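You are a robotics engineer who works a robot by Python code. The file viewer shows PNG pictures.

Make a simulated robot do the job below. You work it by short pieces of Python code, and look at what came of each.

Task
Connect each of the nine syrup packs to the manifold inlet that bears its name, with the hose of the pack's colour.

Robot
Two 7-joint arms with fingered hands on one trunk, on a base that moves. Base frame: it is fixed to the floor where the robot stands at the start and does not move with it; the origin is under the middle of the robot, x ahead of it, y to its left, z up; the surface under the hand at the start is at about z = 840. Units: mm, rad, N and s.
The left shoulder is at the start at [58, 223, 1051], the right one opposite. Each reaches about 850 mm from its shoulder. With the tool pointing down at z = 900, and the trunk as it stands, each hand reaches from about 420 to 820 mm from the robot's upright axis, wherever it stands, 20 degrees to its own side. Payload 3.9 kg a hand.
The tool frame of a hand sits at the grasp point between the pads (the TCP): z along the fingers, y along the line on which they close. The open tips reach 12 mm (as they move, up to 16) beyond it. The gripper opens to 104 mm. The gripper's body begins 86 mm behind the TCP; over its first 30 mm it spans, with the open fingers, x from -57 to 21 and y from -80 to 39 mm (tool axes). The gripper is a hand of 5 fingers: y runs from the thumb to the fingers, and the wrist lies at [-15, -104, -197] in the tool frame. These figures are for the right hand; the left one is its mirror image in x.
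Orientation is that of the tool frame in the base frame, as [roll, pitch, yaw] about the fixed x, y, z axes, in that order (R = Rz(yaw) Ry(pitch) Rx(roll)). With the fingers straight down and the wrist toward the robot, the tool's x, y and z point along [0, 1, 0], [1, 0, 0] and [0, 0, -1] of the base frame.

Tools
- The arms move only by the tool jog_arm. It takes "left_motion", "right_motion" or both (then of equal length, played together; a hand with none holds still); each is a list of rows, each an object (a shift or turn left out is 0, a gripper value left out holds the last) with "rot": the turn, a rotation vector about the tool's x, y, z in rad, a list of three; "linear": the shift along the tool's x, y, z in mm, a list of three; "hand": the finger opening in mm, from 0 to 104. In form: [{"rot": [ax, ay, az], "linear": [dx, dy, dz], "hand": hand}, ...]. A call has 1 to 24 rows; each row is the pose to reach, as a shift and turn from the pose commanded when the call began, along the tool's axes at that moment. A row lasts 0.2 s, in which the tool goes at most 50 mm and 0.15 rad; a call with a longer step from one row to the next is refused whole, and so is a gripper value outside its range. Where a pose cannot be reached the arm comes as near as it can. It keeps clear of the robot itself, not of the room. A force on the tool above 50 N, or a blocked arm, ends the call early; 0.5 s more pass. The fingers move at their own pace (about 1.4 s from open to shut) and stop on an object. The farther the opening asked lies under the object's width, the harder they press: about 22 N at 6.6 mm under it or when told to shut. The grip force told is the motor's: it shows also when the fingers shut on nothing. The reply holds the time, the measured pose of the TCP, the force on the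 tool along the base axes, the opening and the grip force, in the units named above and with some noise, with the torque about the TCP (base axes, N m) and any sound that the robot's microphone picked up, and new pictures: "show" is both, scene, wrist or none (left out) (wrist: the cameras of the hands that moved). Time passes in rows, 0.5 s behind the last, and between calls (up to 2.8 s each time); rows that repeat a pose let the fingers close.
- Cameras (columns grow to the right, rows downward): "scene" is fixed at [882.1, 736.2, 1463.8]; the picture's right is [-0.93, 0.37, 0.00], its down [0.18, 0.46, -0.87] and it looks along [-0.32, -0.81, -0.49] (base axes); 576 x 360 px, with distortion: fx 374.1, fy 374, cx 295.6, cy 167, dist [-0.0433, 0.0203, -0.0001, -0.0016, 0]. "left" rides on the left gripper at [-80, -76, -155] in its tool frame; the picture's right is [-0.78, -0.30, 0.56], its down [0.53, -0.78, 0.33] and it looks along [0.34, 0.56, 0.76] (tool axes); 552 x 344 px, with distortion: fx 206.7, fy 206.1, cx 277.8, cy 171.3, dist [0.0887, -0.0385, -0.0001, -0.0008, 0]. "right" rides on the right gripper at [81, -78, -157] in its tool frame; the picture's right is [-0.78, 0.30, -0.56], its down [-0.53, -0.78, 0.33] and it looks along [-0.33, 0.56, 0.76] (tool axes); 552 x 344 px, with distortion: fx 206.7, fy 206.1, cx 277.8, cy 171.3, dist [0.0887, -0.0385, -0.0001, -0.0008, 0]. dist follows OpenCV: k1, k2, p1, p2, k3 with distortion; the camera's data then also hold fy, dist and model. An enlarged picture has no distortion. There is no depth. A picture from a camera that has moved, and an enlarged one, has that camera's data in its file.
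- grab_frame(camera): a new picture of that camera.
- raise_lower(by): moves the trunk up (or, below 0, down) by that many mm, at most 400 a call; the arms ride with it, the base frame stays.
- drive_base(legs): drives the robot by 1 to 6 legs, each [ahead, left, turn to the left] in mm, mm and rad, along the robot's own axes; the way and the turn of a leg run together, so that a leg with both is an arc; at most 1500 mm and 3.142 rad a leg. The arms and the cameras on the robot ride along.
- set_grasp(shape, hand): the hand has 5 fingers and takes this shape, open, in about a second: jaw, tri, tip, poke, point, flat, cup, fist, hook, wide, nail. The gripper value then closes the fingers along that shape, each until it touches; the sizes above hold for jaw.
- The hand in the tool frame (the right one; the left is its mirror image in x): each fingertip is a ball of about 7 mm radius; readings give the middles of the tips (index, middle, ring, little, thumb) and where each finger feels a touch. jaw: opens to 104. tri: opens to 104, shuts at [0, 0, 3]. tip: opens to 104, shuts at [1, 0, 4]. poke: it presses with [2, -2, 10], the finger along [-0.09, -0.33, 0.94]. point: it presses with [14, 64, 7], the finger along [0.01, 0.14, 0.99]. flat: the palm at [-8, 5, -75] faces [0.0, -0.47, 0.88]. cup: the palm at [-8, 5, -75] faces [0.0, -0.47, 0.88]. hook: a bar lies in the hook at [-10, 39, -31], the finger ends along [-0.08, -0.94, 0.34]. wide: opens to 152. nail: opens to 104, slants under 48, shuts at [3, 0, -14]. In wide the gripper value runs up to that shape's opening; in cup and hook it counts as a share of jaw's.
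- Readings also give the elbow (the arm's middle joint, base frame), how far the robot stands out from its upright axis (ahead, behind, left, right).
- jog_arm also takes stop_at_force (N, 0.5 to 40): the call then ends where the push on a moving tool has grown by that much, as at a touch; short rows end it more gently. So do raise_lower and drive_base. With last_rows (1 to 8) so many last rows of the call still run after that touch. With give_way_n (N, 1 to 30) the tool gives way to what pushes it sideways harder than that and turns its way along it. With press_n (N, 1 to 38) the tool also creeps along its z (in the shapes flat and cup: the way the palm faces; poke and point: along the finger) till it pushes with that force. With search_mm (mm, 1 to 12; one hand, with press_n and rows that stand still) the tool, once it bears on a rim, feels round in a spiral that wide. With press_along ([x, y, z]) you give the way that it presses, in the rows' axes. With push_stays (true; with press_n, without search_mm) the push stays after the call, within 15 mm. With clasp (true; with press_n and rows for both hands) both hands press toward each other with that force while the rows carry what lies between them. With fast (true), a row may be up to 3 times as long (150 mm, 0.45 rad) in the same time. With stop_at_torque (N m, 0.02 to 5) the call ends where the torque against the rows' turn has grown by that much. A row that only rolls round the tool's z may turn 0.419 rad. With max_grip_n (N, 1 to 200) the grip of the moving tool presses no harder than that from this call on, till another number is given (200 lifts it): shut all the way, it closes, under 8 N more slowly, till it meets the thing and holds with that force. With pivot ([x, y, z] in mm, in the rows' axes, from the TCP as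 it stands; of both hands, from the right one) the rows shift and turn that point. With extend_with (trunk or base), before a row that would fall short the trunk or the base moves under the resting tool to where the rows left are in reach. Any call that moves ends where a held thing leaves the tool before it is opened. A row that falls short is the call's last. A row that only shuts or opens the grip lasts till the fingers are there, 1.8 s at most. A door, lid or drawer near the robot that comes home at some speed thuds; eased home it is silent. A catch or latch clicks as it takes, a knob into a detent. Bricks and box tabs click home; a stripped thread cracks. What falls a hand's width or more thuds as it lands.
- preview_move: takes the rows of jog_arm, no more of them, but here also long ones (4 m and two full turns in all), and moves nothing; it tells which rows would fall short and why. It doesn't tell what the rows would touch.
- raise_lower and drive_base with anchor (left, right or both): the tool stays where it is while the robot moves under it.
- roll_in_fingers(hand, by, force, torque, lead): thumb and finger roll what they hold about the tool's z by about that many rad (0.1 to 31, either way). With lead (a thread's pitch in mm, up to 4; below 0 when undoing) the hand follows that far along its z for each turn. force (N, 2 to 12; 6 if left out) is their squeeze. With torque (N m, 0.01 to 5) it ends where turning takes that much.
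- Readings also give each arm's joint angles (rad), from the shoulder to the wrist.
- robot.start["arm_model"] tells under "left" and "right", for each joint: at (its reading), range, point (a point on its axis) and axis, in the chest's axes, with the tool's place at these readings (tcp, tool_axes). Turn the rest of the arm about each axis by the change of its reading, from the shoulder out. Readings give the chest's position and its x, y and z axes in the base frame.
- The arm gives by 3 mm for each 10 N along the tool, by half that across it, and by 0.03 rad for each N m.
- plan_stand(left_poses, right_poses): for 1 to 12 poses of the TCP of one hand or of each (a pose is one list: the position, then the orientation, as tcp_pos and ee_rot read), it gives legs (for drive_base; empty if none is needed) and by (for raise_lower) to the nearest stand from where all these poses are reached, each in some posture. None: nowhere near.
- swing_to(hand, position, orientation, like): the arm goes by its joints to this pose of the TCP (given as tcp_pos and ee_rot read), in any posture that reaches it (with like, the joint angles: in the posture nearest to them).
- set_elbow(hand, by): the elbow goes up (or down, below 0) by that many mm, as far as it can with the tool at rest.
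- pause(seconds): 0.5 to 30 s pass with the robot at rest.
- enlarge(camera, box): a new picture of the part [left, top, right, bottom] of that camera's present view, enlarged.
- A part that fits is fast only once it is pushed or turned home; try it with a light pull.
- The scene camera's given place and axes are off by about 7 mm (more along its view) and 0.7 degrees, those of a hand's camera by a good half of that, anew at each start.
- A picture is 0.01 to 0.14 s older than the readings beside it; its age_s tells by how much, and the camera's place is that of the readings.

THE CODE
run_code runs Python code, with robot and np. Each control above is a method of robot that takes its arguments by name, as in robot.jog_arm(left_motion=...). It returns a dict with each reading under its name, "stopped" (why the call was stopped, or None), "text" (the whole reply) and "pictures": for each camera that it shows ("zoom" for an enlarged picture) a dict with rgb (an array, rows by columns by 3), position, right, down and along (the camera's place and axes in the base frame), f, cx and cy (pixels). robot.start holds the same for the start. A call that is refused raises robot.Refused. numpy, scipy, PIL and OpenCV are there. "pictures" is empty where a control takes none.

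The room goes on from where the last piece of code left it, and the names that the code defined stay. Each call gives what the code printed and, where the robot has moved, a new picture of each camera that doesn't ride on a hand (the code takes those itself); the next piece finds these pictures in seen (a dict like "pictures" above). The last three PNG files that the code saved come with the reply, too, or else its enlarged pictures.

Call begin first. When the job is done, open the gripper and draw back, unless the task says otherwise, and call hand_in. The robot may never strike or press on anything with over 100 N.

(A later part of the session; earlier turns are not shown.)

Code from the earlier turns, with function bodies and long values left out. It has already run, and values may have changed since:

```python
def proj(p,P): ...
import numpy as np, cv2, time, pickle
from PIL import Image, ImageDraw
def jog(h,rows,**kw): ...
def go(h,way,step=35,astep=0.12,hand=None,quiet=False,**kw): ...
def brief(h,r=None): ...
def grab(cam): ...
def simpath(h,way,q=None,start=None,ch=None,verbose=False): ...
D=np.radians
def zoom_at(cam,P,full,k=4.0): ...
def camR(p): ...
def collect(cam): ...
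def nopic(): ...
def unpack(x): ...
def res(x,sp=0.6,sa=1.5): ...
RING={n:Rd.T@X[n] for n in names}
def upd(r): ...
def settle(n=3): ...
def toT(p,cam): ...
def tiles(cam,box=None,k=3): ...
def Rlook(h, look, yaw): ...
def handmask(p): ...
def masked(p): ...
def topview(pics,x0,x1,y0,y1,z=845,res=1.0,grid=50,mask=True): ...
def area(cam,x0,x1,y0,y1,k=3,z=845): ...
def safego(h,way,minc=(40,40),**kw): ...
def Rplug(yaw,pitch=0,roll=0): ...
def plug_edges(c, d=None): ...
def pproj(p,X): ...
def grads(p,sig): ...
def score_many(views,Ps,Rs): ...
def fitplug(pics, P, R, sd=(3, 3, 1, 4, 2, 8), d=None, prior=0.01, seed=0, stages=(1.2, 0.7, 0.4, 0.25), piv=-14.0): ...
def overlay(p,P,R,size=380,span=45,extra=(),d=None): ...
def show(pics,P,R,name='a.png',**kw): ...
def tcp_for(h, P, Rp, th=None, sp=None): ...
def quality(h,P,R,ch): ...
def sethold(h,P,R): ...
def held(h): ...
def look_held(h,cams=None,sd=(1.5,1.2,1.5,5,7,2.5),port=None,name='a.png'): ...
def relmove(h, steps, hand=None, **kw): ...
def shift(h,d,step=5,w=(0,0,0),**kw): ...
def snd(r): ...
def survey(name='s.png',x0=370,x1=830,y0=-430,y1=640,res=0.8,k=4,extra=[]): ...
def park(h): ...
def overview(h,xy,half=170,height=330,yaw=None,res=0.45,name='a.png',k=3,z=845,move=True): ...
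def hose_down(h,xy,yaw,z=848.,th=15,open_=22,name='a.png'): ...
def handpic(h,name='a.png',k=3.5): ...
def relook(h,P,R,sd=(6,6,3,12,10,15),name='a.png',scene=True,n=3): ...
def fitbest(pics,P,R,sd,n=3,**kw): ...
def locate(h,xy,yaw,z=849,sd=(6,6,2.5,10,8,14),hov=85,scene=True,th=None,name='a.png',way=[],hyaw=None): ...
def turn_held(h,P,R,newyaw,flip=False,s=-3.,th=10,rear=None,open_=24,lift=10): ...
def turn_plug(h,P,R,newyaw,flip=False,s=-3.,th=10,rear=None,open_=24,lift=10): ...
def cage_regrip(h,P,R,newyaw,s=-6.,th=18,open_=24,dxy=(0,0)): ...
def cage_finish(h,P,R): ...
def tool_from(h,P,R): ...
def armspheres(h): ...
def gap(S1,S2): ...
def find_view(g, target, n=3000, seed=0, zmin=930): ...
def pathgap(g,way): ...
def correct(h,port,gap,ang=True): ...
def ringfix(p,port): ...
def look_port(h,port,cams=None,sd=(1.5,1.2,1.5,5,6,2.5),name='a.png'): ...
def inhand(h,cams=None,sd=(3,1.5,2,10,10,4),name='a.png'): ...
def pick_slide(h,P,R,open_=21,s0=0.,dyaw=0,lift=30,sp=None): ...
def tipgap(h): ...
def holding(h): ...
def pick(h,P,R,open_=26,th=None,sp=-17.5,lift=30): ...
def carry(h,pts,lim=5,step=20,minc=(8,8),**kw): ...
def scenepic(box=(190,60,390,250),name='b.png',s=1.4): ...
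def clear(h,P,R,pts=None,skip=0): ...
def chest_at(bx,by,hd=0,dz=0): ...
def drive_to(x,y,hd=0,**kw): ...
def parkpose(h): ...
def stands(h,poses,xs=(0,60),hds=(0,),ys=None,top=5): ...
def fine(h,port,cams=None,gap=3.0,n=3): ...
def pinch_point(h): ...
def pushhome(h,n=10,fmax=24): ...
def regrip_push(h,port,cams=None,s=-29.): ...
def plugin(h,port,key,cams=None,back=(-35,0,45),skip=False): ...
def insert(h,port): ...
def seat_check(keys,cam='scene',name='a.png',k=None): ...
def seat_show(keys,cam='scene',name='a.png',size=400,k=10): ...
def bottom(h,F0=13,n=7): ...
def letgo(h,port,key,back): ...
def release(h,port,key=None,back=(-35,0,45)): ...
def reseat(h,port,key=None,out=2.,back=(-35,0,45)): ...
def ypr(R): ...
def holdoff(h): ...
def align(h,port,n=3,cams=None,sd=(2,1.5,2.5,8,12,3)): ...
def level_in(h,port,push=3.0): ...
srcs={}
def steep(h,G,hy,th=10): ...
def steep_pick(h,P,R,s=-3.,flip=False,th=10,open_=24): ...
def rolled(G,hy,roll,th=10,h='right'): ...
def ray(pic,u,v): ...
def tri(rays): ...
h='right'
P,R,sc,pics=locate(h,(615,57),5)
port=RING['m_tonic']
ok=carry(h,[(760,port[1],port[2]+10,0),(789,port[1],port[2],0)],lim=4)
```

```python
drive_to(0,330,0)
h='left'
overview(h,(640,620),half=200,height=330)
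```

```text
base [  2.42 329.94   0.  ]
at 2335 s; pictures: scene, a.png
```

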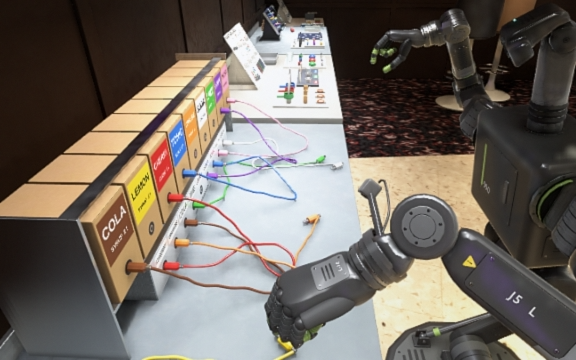

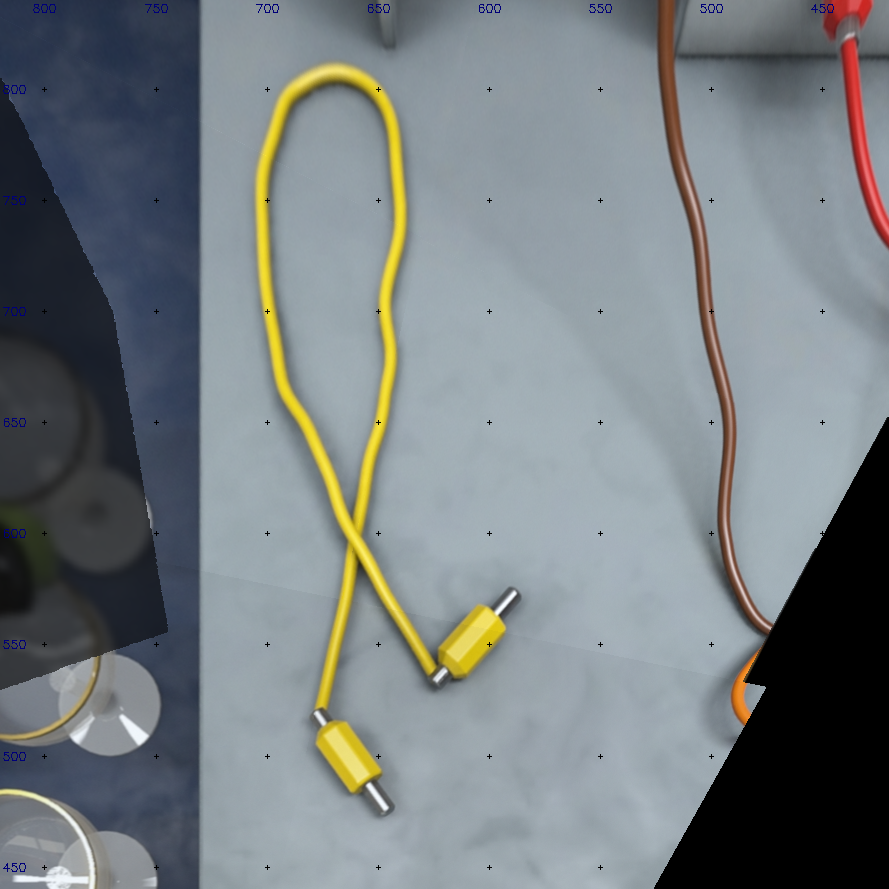

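```python
print(Rplug(0,0.3)[:,0])
pts=[(563,598,848,-42,0),(640,600,1050,-42,25),(690,590,1200,-45,45),(690,540,1330,-60,55)]
for bx,by in [(0,330),(0,250),(-40,250),(-40,180),(30,200)]:
    ch=chest_at(bx,by,0)
    print(bx,by,[round(quality(h,*tcp_for(h,np.array(p[:3],float),Rplug(D(p[3]),D(p[4]))),ch)[0],2) for p in pts])
drive_to(-20,250,0)
P,R,sc,pics=locate(h,(553,607),-42)
```

```text
[0.955 0.    0.296]
0 330 [0.35, 0.55, 0.82, 1.09]
0 250 [0.44, 0.66, 0.94, 1.09]
-40 250 [0.59, 0.82, 1.12, 0.99]
-40 180 [0.71, 0.97, 1.19, 0.76]
30 200 [0.43, 0.66, 0.93, 1.11]
 base [-21.85 247.82  -0.  ] 
plug [561.  597.  845.2] [-41.6  -0.2  -0.3] [0.47, 0.51]
at 2340 s; pictures: scene, a.png
```

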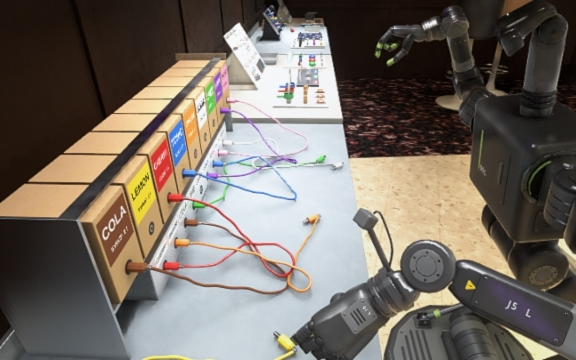

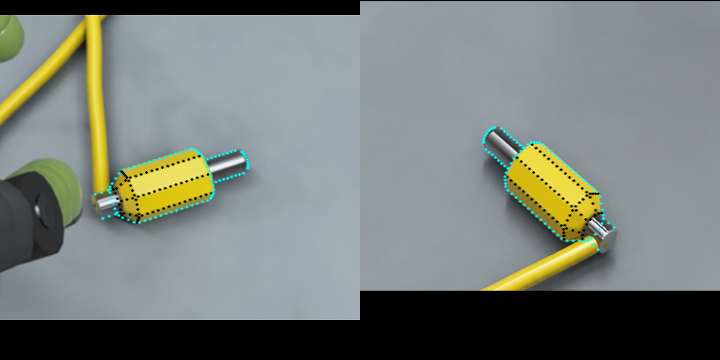

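```python
P_,R_,s_=fitplug([pics[0]],np.r_[P[:2],847.6],R,sd=(3,3,0.01,3,0.01,2)); print(P_.round(1),ypr(R_).round(1),s_)
P=(P_+np.r_[P[:2],847.6])/2
ok=pick(h,P,R_,th=D(34)); print(ok)
if ok: inhand(h)
```

```text
[560.1 596.8 847.6] [-41.5  -0.2  -0.5] [0.47]
 down [ 0.3 -1.5  1.1] [0.  1.2 2.4] stopped
 grip 25.5 12.6 10.3 [[-0.6, 7.5, 3.9], None, None, None, [0.0, -10.5, 3.7]]
 lifted [ 0.1  0.5 -0.9] 25.5
True
 inhand: pinch at -16.6 off axis 1.0 tilt 34.0 skew -3.4 roll -1.0 w 12.6 [0.45, 0.11]
at 2350 s; pictures: scene, a.png
```

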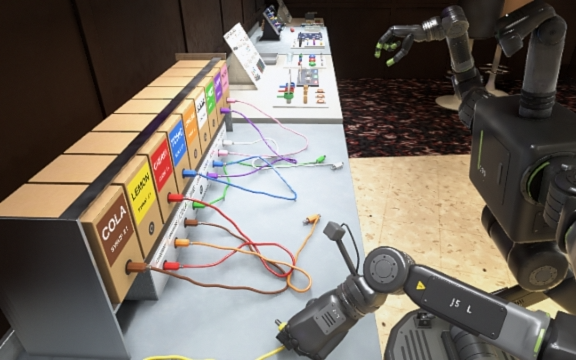

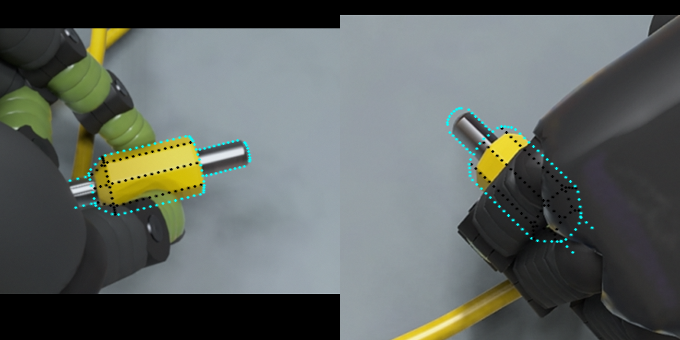

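```python
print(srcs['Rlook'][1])
way=[steep('right',(400,120,1090),75,th=35)]
print(simpath('right',way))
safego('right',way,minc=(30,30),step=45,astep=0.14); settle(2)
g=grab('right'); Image.fromarray(g['rgb']).resize((1104,688)).save('a.png'); print(proj(g,np.array([600,660,845.])))
```

```text
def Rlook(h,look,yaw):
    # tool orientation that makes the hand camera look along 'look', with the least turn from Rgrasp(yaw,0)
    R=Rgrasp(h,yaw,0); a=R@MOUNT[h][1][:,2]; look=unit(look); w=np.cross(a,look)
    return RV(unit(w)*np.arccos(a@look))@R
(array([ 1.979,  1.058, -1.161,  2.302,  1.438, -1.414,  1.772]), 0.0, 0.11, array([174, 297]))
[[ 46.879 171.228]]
at 2353 s; pictures: scene, a.png
```

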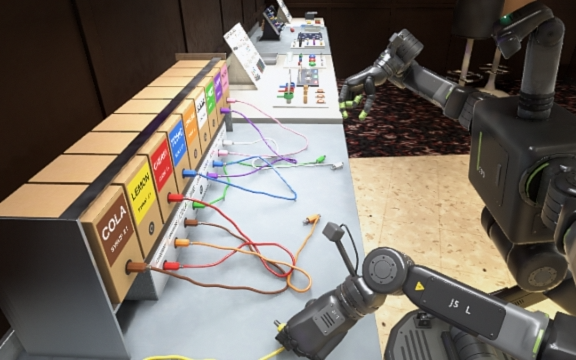

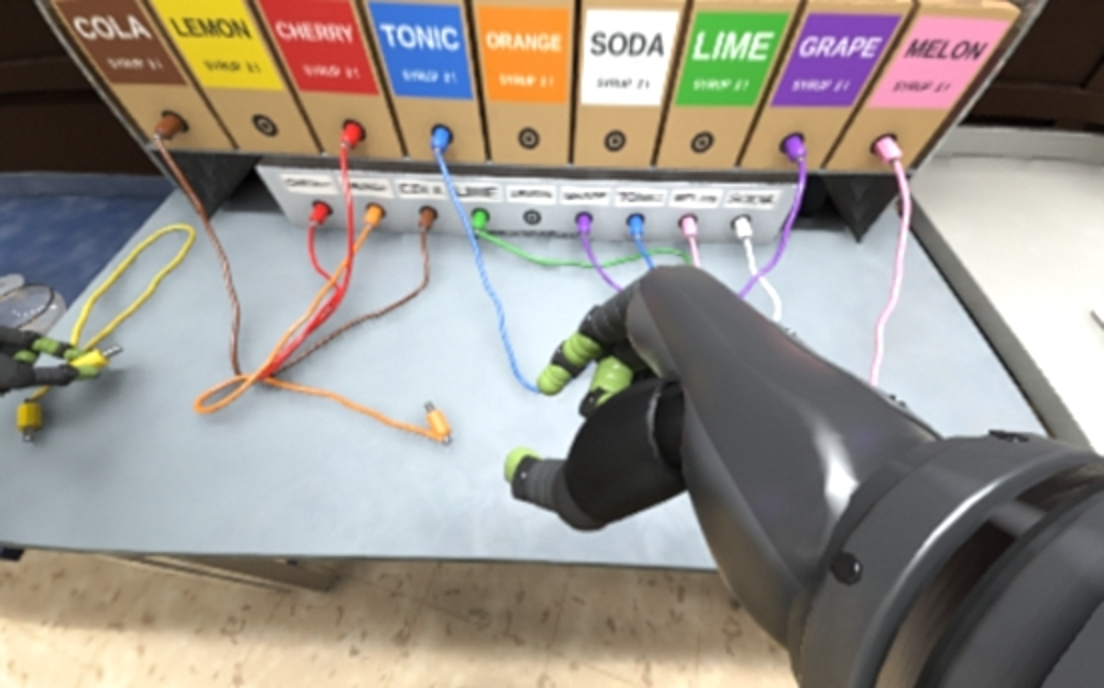

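```python
safego('right',[steep('right',(390,130,1080),105,th=35)],minc=(30,30),step=45,astep=0.14)
def watch(name='a.png'):
    settle(2); g=grab('right'); z=zoom_at('right',np.array([620,600,900.]),g,2.0); Image.fromarray(z['rgb']).resize((1104,688)).save(name)
h='left'
ok=carry(h,[(575,590,930,-42,5),(620,585,1020,-42,20)],lim=3,step=14); print(ok); watch()
```

```text
left t 2362.6 pos [ 606.5  598.  1016.7] F [ 0.7 -0.8 -0.2] w 11.1 g 9.9 q [1.65, 1.24, -1.34, 1.85, 0.85, -0.94, 2.04] stop: None
True
at 2364 s; pictures: scene, a.png
```

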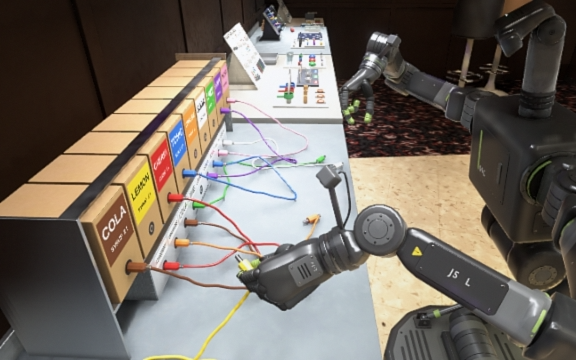

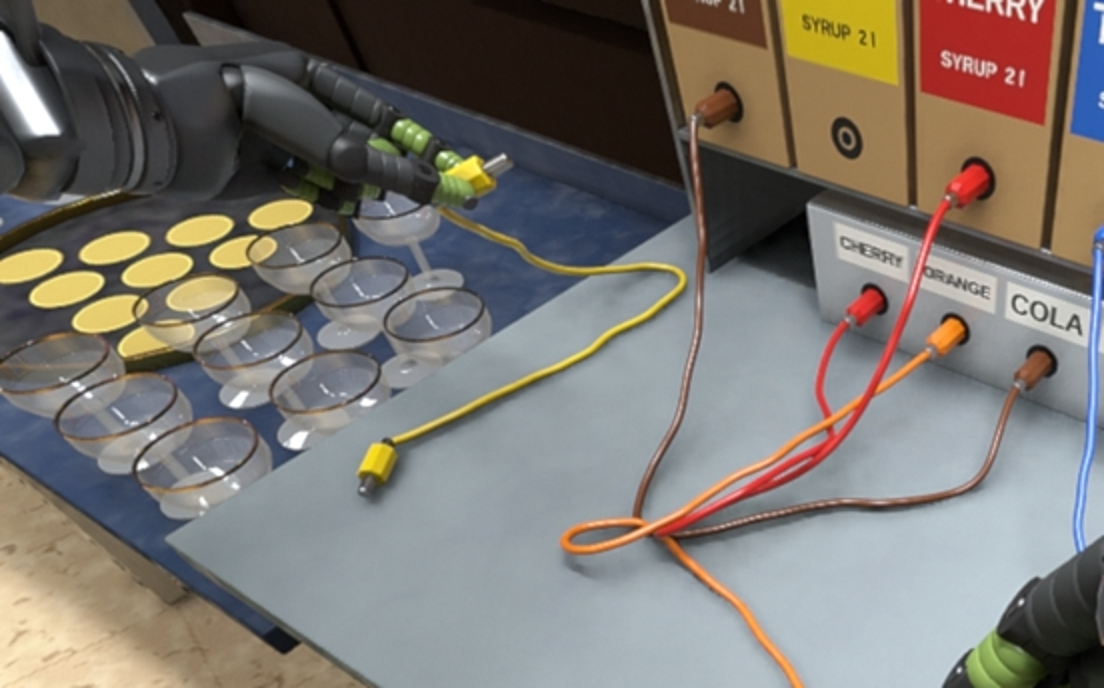

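```python
ok=carry(h,[(670,570,1120,-45,35),(690,550,1210,-50,48)],lim=3,step=14); print(ok); watch()
```

```text
left t 2372.0 pos [ 680.9  562.  1197.5] F [ 0.5  0.6 -0.6] w 11.8 g 9.8 q [1.8, 1.03, -1.23, 1.48, 1.1, -0.62, 1.96] stop: None
True
at 2373 s; pictures: scene, a.png
```

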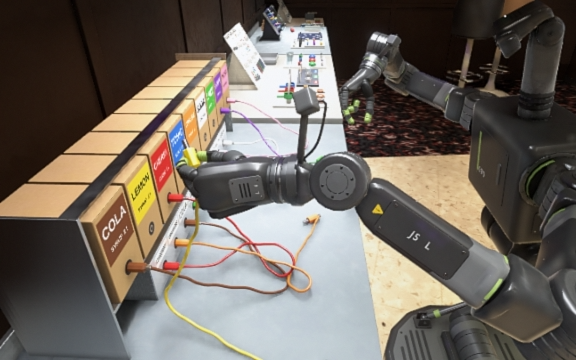

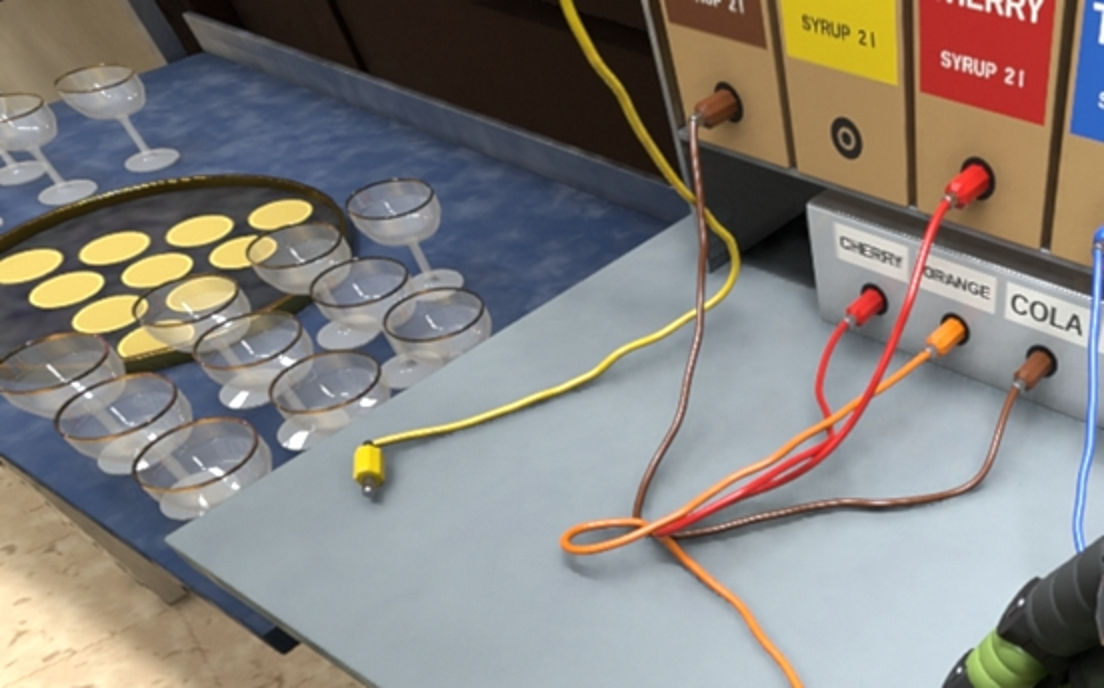

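```python
ok=carry(h,[(640,540,1330,-58,58),(580,480,1410,-70,62)],lim=3,step=14); print(ok); watch()
```

```text
left t 2383.3 pos [ 577.7  491.6 1395. ] F [-0.8 -0.2 -0.3] w 12.3 g 9.9 q [1.99, 0.94, -0.98, 1.43, 1.6, -0.78, 1.72] stop: None
True
at 2385 s; pictures: scene, a.png
```

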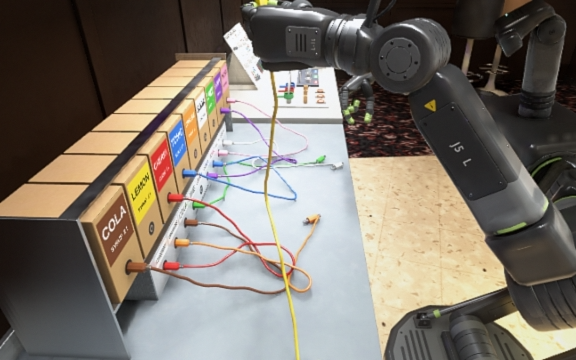

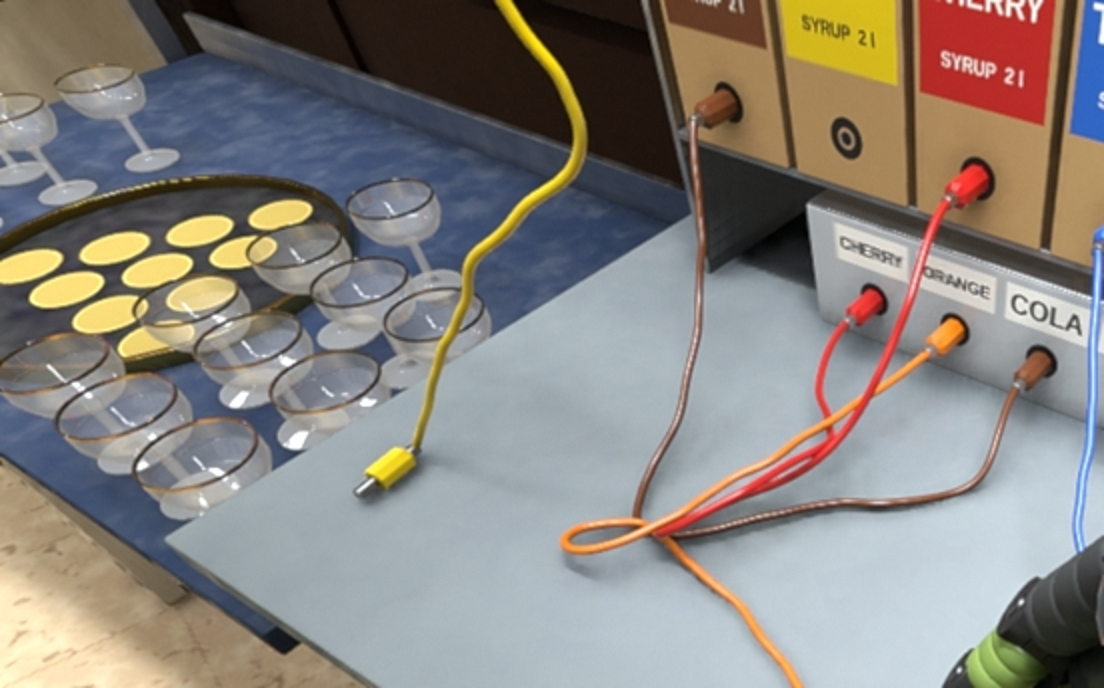

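```python
park('right')
ok=carry(h,[(560,380,1410,-80,62),(560,280,1400,-80,60)],lim=3,step=14); print(ok); settle(2)
scenepic((150,150,400,360),'b.png',1.2)
```

```text
left t 2397.5 pos [ 560.   292.8 1385.5] F [ 0.6  0.7 -0.4] w 12.7 g 9.4 q [2.04, 0.65, -1.1, 1.53, 1.34, -0.7, 2.06] stop: None
True
at 2399 s; pictures: scene, b.png
```

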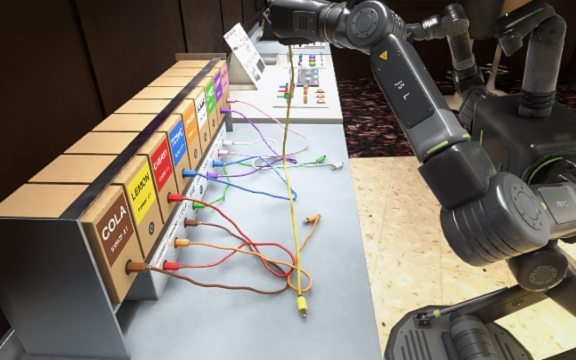

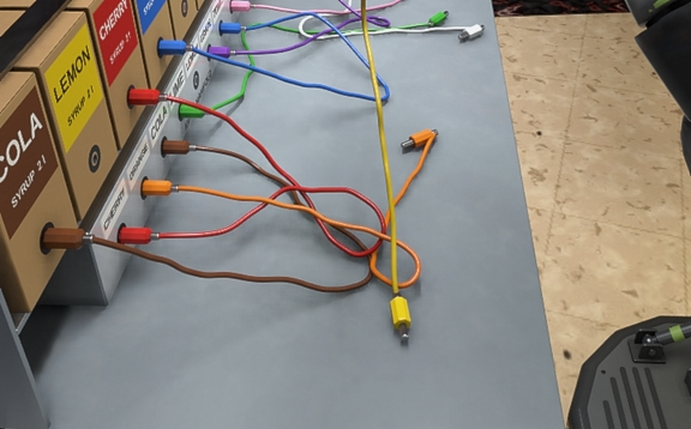

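```python
ok=carry(h,[(565,260,1350,-75,57)],lim=3,step=14)
drive_to(0,20,0,anchor='left'); print(tipgap(h))
ok=carry(h,[(575,190,1260,-65,48),(610,110,1120,-45,30),(670,110,1000,-20,12)],lim=3,step=14); print(ok); settle(2)
scenepic((150,150,400,360),'b.png',1.2)
```

```text
left t 2401.3 pos [ 564.3  273.3 1334.7] F [-0.5  0.4  0.5] w 12.7 g 10.5 q [2.0, 0.65, -1.14, 1.67, 1.08, -0.77, 2.29] stop: None
 base [ 2.34 26.62 -0.  ] 
27.509452920768886
left t 2423.7 pos [654.9 117.5 996.5] F [-0.8  0.5  0.5] w 13.4 g 9.9 q [1.74, 0.35, -1.45, 1.6, 0.62, -1.8, 2.62] stop: None
True
at 2425 s; pictures: scene, b.png
```

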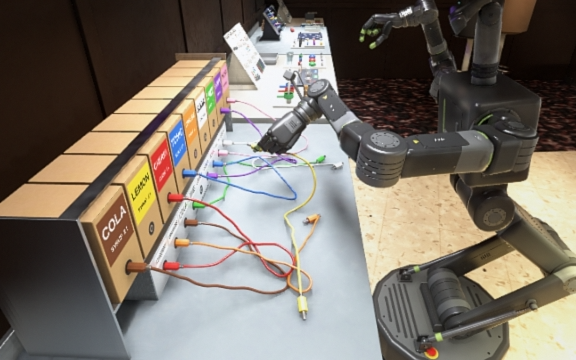

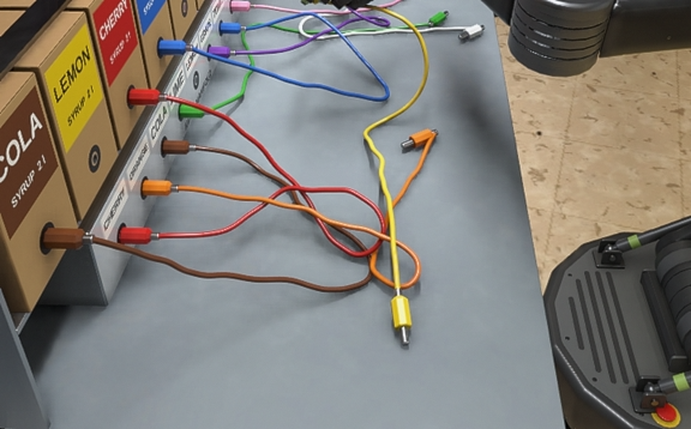

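```python
drive_to(45,-155,0,anchor='left'); print(tipgap(h))
ok=carry(h,[(700,112,960,-3,0)],lim=3,step=14); inhand(h); print(ypr(held(h)[1]).round(1))
scenepic((150,80,400,300),'b.png',1.2)
```

```text
base [  44.77 -155.69    0.  ] 
27.358728040608902
left t 2431.5 pos [681.4 115.7 963.4] F [0.3 1.3 0.8] w 12.7 g 10.0 q [1.72, 0.63, -1.44, 1.59, 0.74, -1.91, 2.53] stop: None
 inhand: pinch at -16.1 off axis 2.3 tilt 34.3 skew -4.0 roll -0.0 w 12.7 [0.47, 0.36]
[-3.7 -0.3 -0.4]
at 2432 s; pictures: scene, a.png, b.png
```

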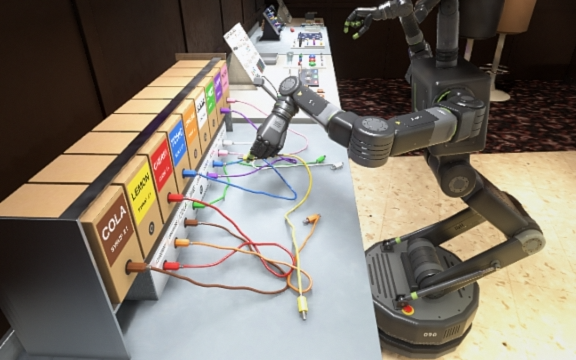

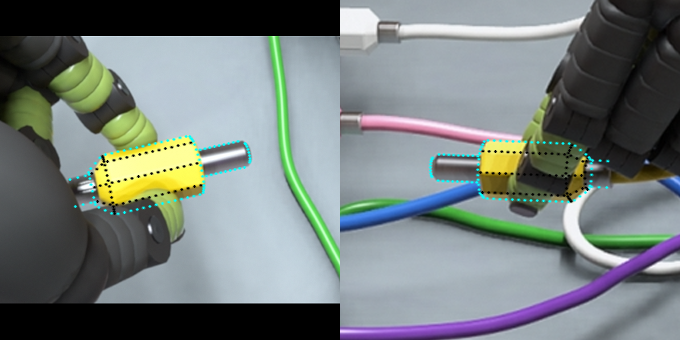

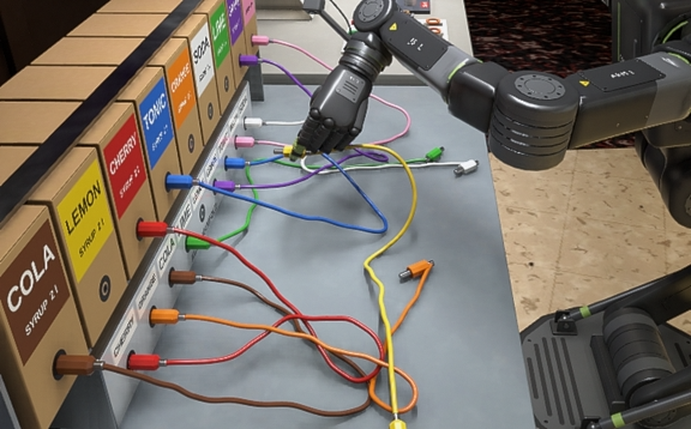

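```python
port=RING['m_lemon']
ok=carry(h,[(750,128,915,0),(775,145,890,0),(789,port[1],port[2],0)],lim=4,step=12); print(ok)
if ok: print(plugin(h,port,'m_lemon',back=(-35,-20,45)))
```

```text
left t 2438.6 pos [771.5 156.3 881.9] F [ 0.1 -0.1  1.4] w 12.7 g 9.8 q [1.61, 0.47, -1.49, 1.08, 0.62, -1.58, 2.44] stop: None
True
 tip-port [-13.5  -1.1   0. ] ypr [ 1.2  1.5 -3.6] [0.41, 0.33] [(0.9, 0.95), (0.1, 0.94)] tilt 33.9
 tip-port [-4.5  0.  -0.4] ypr [ 1.3  0.6 -3.5] [0.41, 0.31] [(0.7, 0.91), (0.1, 0.9)] tilt 33.9
 tip-port [-2.6  0.1 -0.4] ypr [ 0.9  1.1 -3. ] [0.38, 0.32] [(1.1, 0.89), (0.1, 0.91)] tilt 33.9
 entered 7.4 [-3.5  1.3  0. ] []
 pushed 17.2 [-9.2  0.7 -0.8] ['heard: snap']
 pull test [3.  0.4 0.1] [-2.3 -0.5 -1. ]
 seated with [-11.3   0.2   0.8] [ 1.5  1.9 -0.4]
True
at 2469 s; pictures: scene, a.png, b.png
```

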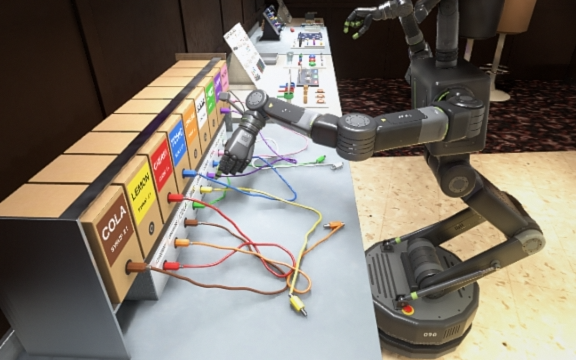

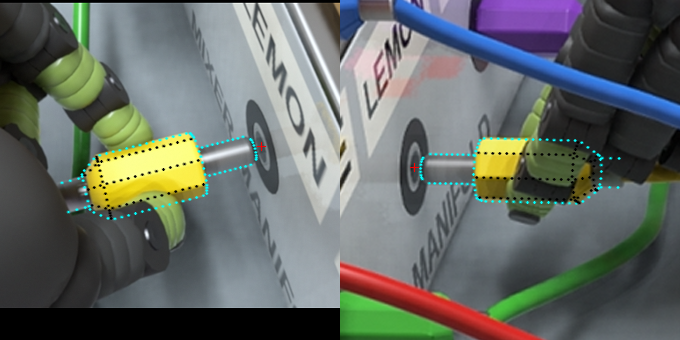

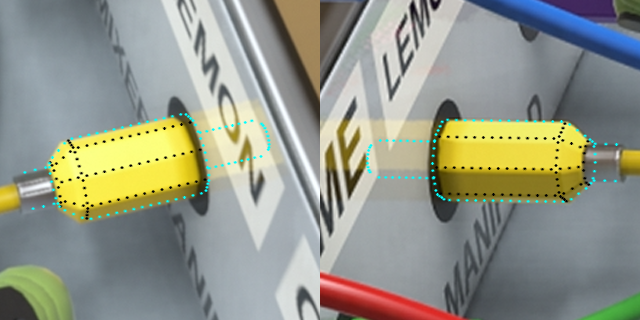

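```python
shift(h,[-50,-25,70],15,stop_at_force=4); park(h); survey(res=0.9); scenepic((150,130,400,350),'b.png',1.2)
```

```text
at 2476 s; pictures: scene, s.png, b.png
```

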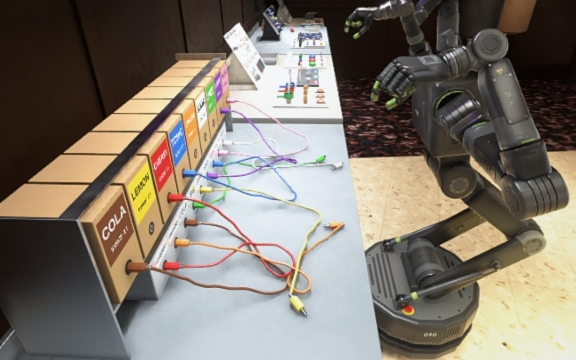

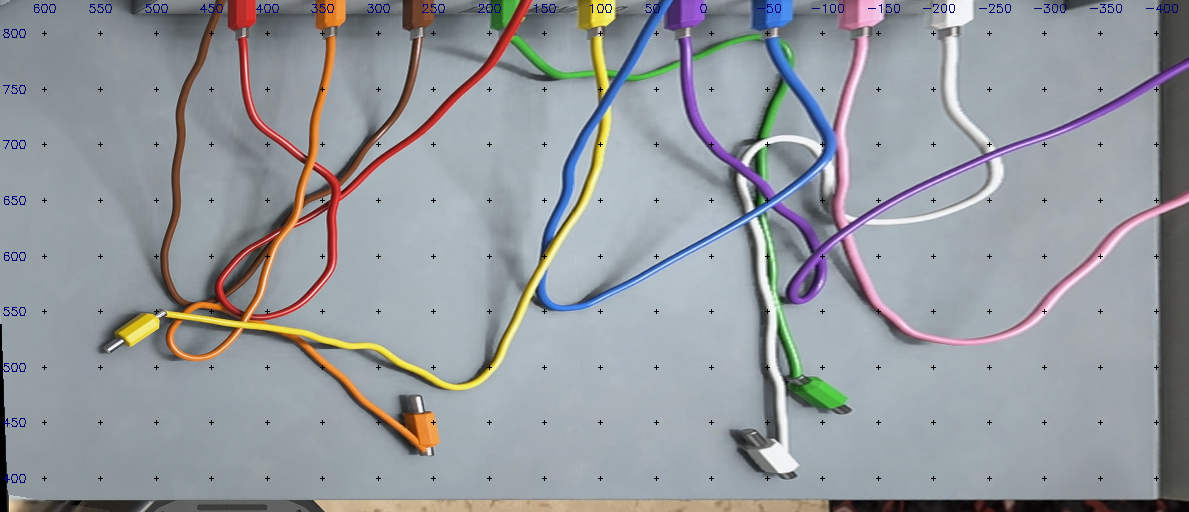

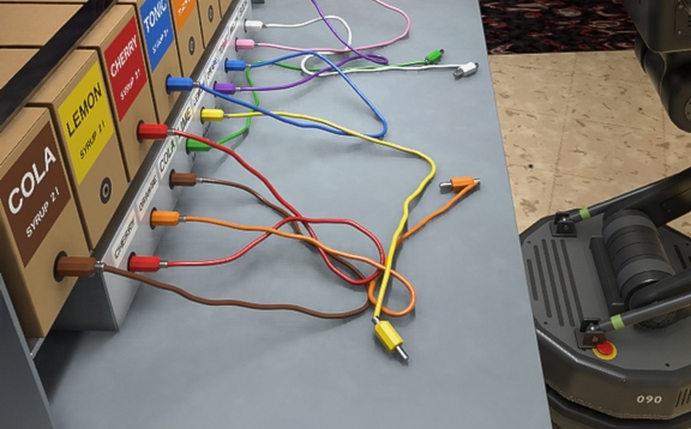

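```python
h='left'
for bx,by in [(0,250),(30,300),(30,400),(60,350),(0,350)]:
    ch=chest_at(bx,by,0)
    print(bx,by,[round(quality(h,*steep(h,G,hy),ch)[0],2) for G,hy in [((532,525,850),-47),((532,525,940),-47),((570,560,880),-110),((620,570,850),-175),((620,570,920),-175)]])
drive_to(20,300,0)
P,R,sc,pics=locate(h,(532,528),133,z=853,sd=(6,6,4,12,12,14),th=D(10),hyaw=-47)
```

```text
0 250 [0.44, 0.37, 0.88, 0.09, -1]
30 300 [0.35, 0.32, 0.68, 0.36, 0.27]
30 400 [0.31, 0.34, 0.61, 0.47, 0.4]
60 350 [0.28, 0.3, 0.52, 0.48, 0.38]
0 350 [0.35, 0.35, 0.76, 0.36, 0.27]
 base [ 20.04 298.48  -0.  ] 
plug [524.2 532.1 846.1] [130.3 -13.6   1.3] [0.43, 0.45]
at 2484 s; pictures: scene, a.png
```

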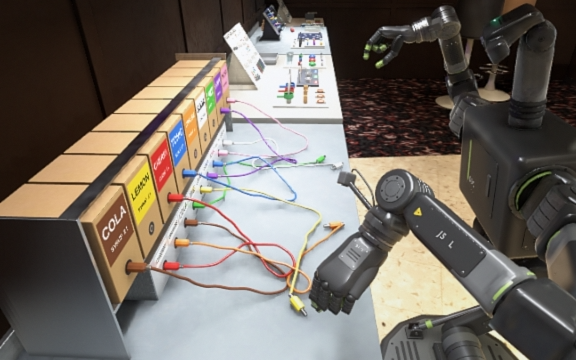

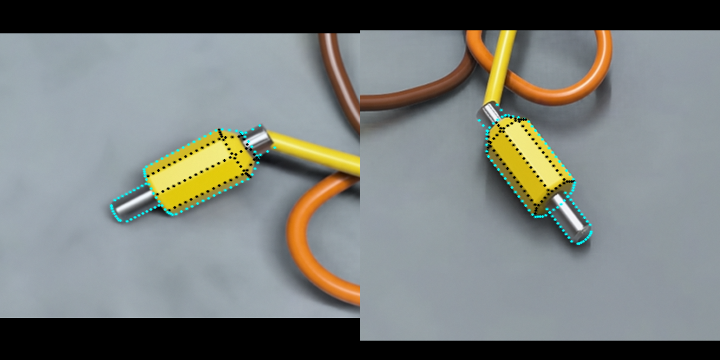

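```python
drive_to(40,380,0)
P2=P+[0,0,1.7]
ok,G,hy=steep_pick(h,P2,R,s=-12,flip=True,th=20,open_=25); print(ok,G,hy)
if ok:
    hy=hy-360
    way=[steep(h,G+[0,3,18],hy,18),steep(h,(555,560,875),-100,10),steep(h,(590,585,872),-150,7),steep(h,(605,590,858),-175,6.5)]
    print(simpath(h,way))
    r=go(h,way,step=14,astep=0.09,stop_at_force=4); brief(h,r)
    r=shift(h,[0,0,-10],2.5,stop_at_force=3); brief(h,r); settle(1); handpic(h)
```

```text
base [ 42.94 381.97   0.  ] 
 grip 9.5 24.9 [-0.1  0.8  0.8] [[-1.4, 8.4, 4.2], None, None, None, [0.0, -9.3, 3.6]]
True [531.787 523.238 850.657] 310.26545900231633
(array([ 1.456,  0.681, -1.115,  1.159,  1.878, -1.511, -1.002]), 0.0, 0.32, array([ 10, 126]))
left t 2498.9 pos [605.3 590.9 860.5] F [ 0.3 -0.1  0.1] w 9.5 g 22.2 q [1.67, 0.74, -1.53, 1.17, 2.17, -1.34, -1.09] stop: None
left t 2500.1 pos [605.  591.2 852.5] F [-0.7  0.6  1.9] w 9.5 g 21.6 q [1.65, 0.74, -1.53, 1.17, 2.16, -1.33, -1.1] stop: None
at 2501 s; pictures: scene, a.png
```

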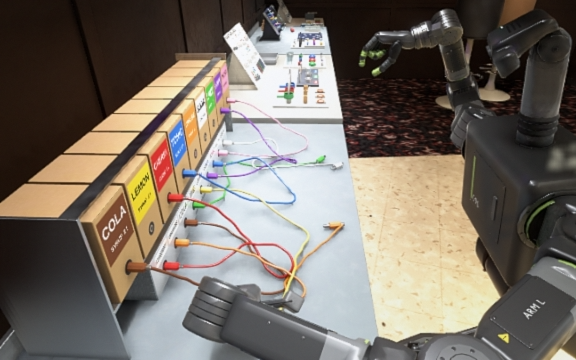

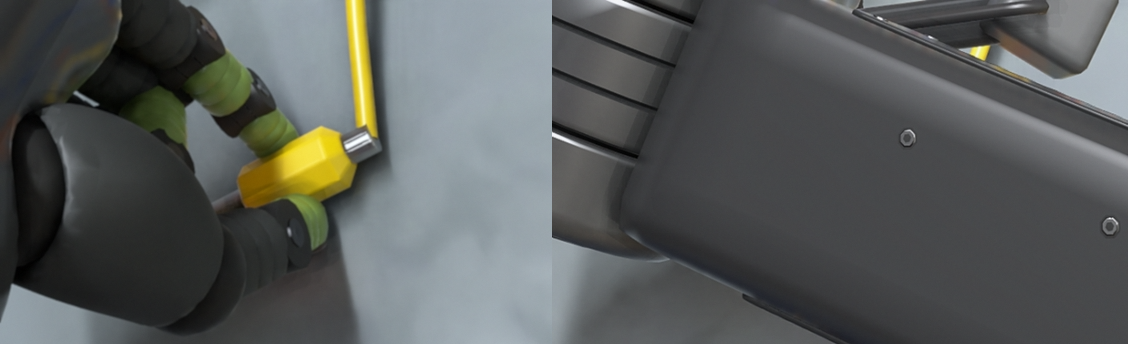

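```python
jog(h,[{'hand':27}]); upd(robot.pause(seconds=0.5)); shift(h,[0,0,70],15)
safego(h,[steep(h,(540,600,1000),-110)],minc=(20,20),step=45,astep=0.14); park(h)
print(stands(h,[tcp_for(h,np.array([617,591,848.]),Rplug(D(5))),tcp_for(h,np.array([567,587,980.]),Rplug(D(5)))],xs=(-60,-30,0),ys=(120,160,200,240),hds=(0,)))
drive_to(-30,170,0)
P,R,sc,pics=locate(h,(603,591),5)
```

```text
[(0.27, -60, 120, 0), (0.24, -30, 120, 0), (0.21, -60, 160, 0), (0.2, 0, 120, 0), (0.17, -30, 160, 0)]
 base [-29.77 166.04   0.  ] 
plug [617.  591.6 846.9] [ 6.5  0.8 -1.3] [0.4, 0.48]
at 2517 s; pictures: scene, a.png
```

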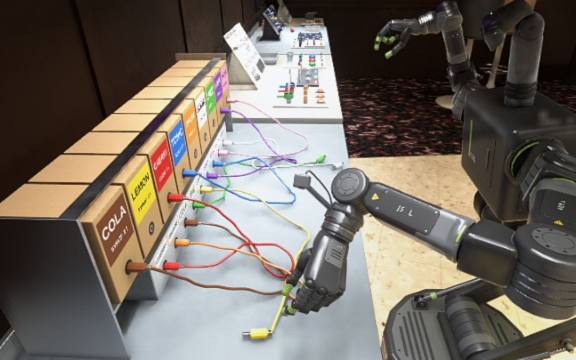

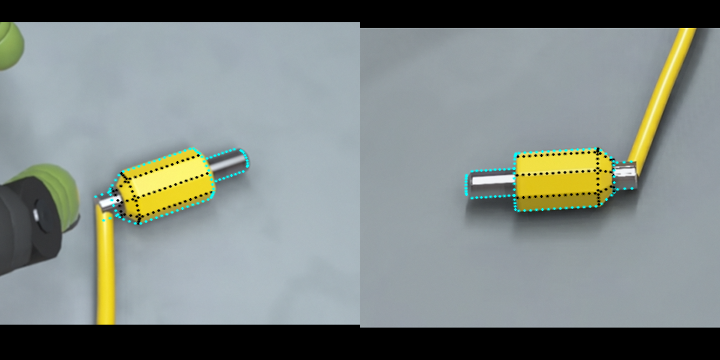

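```python
port=RING['p_lemon']
ok=pick(h,P,R); print(ok)
if ok:
    inhand(h)
    ok=carry(h,[(620,570,960,4),(650,500,1005,0),(690,475,1000,0)],lim=4,step=15); print(ok)
    drive_to(72,142,0,anchor='left'); settle(1); brief(h)
    inhand(h); print(ypr(held(h)[1]).round(1))
```

```text
down [-1.9  0.5  1.2] [-0.5  0.1  1.9] None
 grip 25.7 13.7 10.1 [[-0.6, 10.1, 4.9], None, None, None, [-0.6, -7.5, 3.4]]
 lifted [-0.1  0.1 -0.2] 25.7
True
 inhand: pinch at -16.9 off axis 0.9 tilt 36.7 skew -0.5 roll -2.0 w 13.7 [0.43, 0.41]
left t 2536.2 pos [ 669.9  473.8 1002.3] F [ 0.7 -0.3  0.5] w 13.6 g 9.7 q [1.92, 0.58, -1.65, 1.3, 0.84, -1.66, 2.43] stop: None
True
 base [ 71.79 142.82  -0.  ] 
left t 2539.6 pos [ 669.3  474.9 1003.7] F [-1.1 -0.4  0.5] w 13.7 g 9.8 q [2.0, 0.86, -1.66, 1.8, 0.9, -1.83, 2.58] stop: None
 inhand: pinch at -17.7 off axis 1.8 tilt 35.5 skew 0.5 roll -1.0 w 13.7 [0.44, 0.41]
[ 0.8  1.2 -1.3]
at 2541 s; pictures: scene, a.png
```

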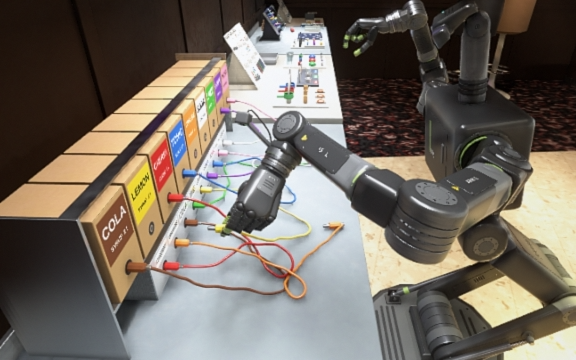

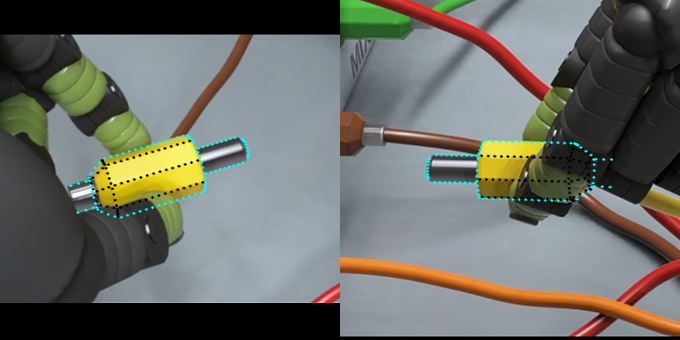

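```python
ok=carry(h,[(760,port[1],port[2],0),(789,port[1],port[2],0)],lim=4,step=14); print(ok)
if ok: print(plugin(h,port,'p_lemon'))
```

```text
left t 2545.0 pos [769.5 472.4 997.6] F [1.1 0.8 0.1] w 13.6 g 10.0 q [1.94, 0.64, -1.66, 1.32, 0.87, -1.64, 2.39] stop: None
True
 tip-port [-14.1  -1.   -0.1] ypr [-1.3 -0.1 -1.9] [0.43, 0.32] [(0.4, 0.96), (0.1, 0.94)] tilt 35.4
 tip-port [-3.3  0.5  0.1] ypr [-0.3 -0.4 -1.3] [0.37, 0.29] [(1.0, 0.91), (0.1, 0.87)] tilt 35.6
 entered 6.2 [-3.6  0.   0.6] []
 pushed 12.0 [-16.3  -1.7  -2.5] []
 tip-port [ 9.3  0.2 -0.1] ypr [-0.  -0.9 -3.2] [0.36, 0.26] [(0.3, 0.76), (None, 0.59)] tilt 35.5
 regrip [-1.2 -1.3 -2. ]
 grip 15.1 [-6.7  0.5 -1.2]
 push [(0.1, -7.8), (1.8, -11.2), (5.5, -9.0)] ['heard: snap']
 pull test [ 1.7 -0.4  0.1] [-4.4 -1.1 -1.3]
 seated with [-11.    0.3   0. ] [-2.2 -1.1 -1.4]
True
at 2586 s; pictures: scene, a.png, b.png
```

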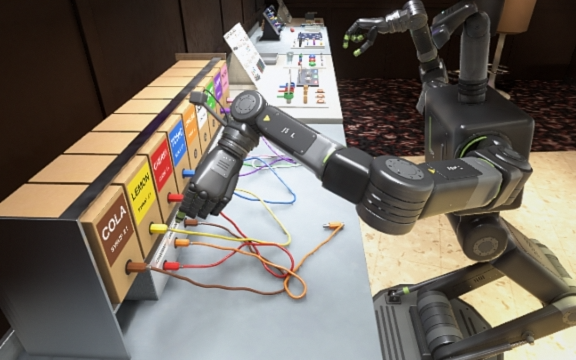

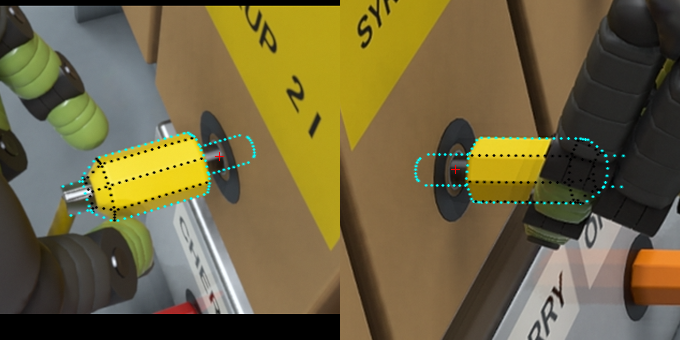

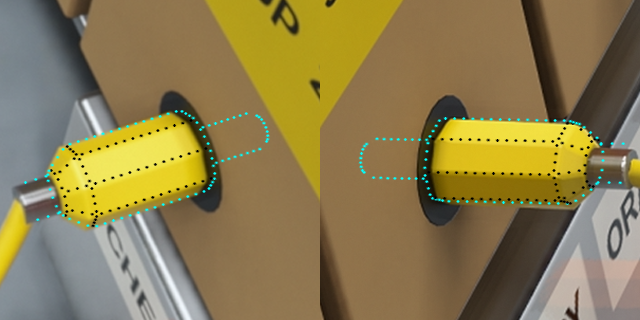

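```python
park(h); survey(res=0.9); scenepic((190,110,380,320),'b.png',1.2)
```

```text
at 2590 s; pictures: scene, s.png, b.png
```

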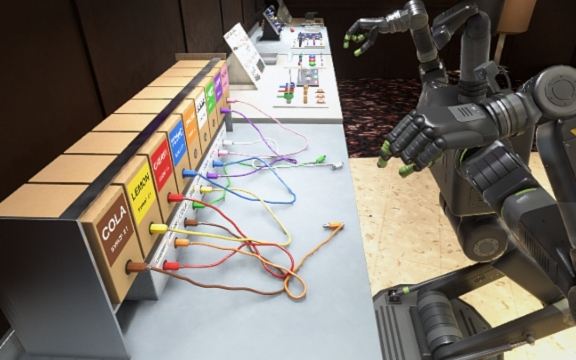

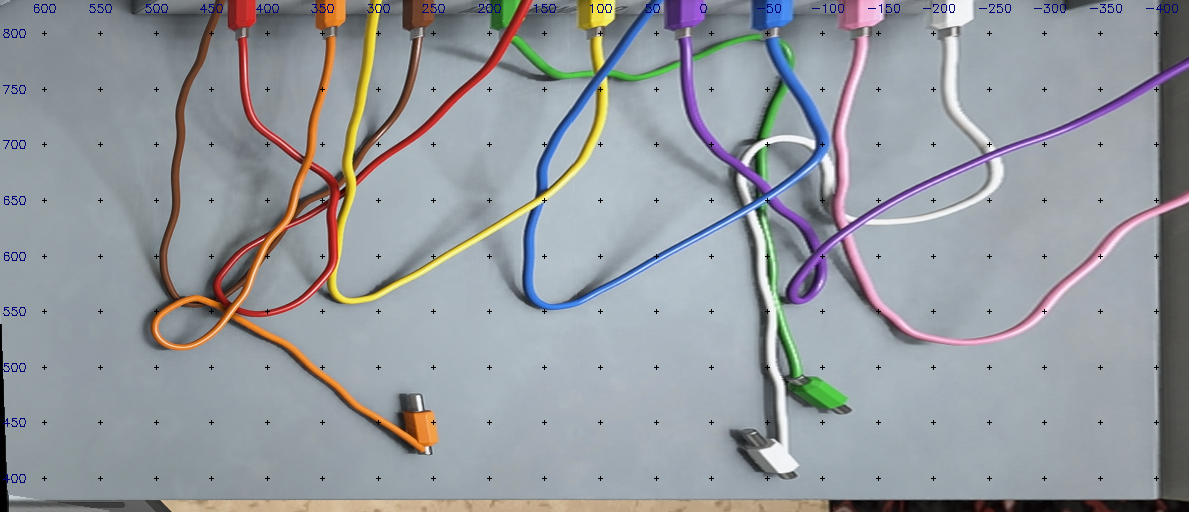

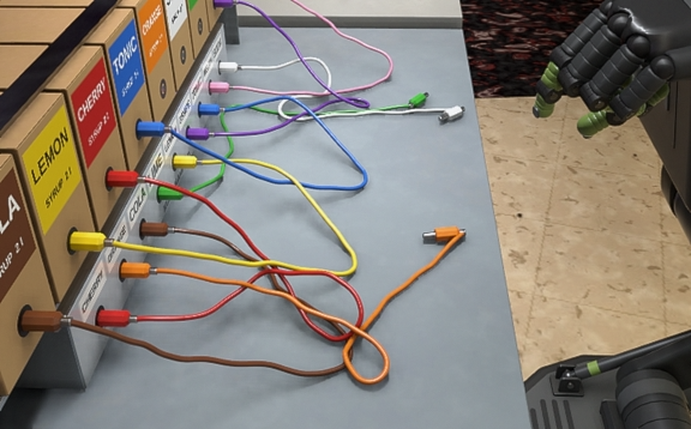

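```python
h='right'
for bx,by in [(-100,250),(-100,320),(-60,320),(-120,380)]:
    ch=chest_at(bx,by,0)
    print(bx,by,[round(quality(h,*steep(h,G,hy),ch)[0],2) for G,hy in [((435,-30,848),50),((435,-30,930),50),((430,60,860),135)]],[round(quality(h,*tcp_for(h,np.array(p[:3],float),Rplug(D(p[3]))),ch)[0],2) for p in [(435,50,848,135),(470,15,985,135),(520,60,980,70),(620,55,1000,20)]])
drive_to(-90,330,0)
P,R,sc,pics=locate(h,(422,-48),50,th=D(15))
show(pics,P,R,'a.png',size=420,span=70)
```

```text
-100 250 [0.47, 0.42, 0.78] [0.67, 0.39, 0.72, 0.38]
-100 320 [0.52, 0.49, 0.86] [0.55, 0.25, 0.8, 0.45]
-60 320 [0.37, 0.4, 0.69] [0.63, 0.33, 0.64, 0.38]
-120 380 [0.68, 0.58, 0.82] [0.36, -1, 0.99, 0.56]
 base [-87.23 331.65   0.  ] 
plug [431.4 -37.6 847.7] [42.1  0.1 -1.8] [0.39, 0.45]
at 2596 s; pictures: scene, a.png
```

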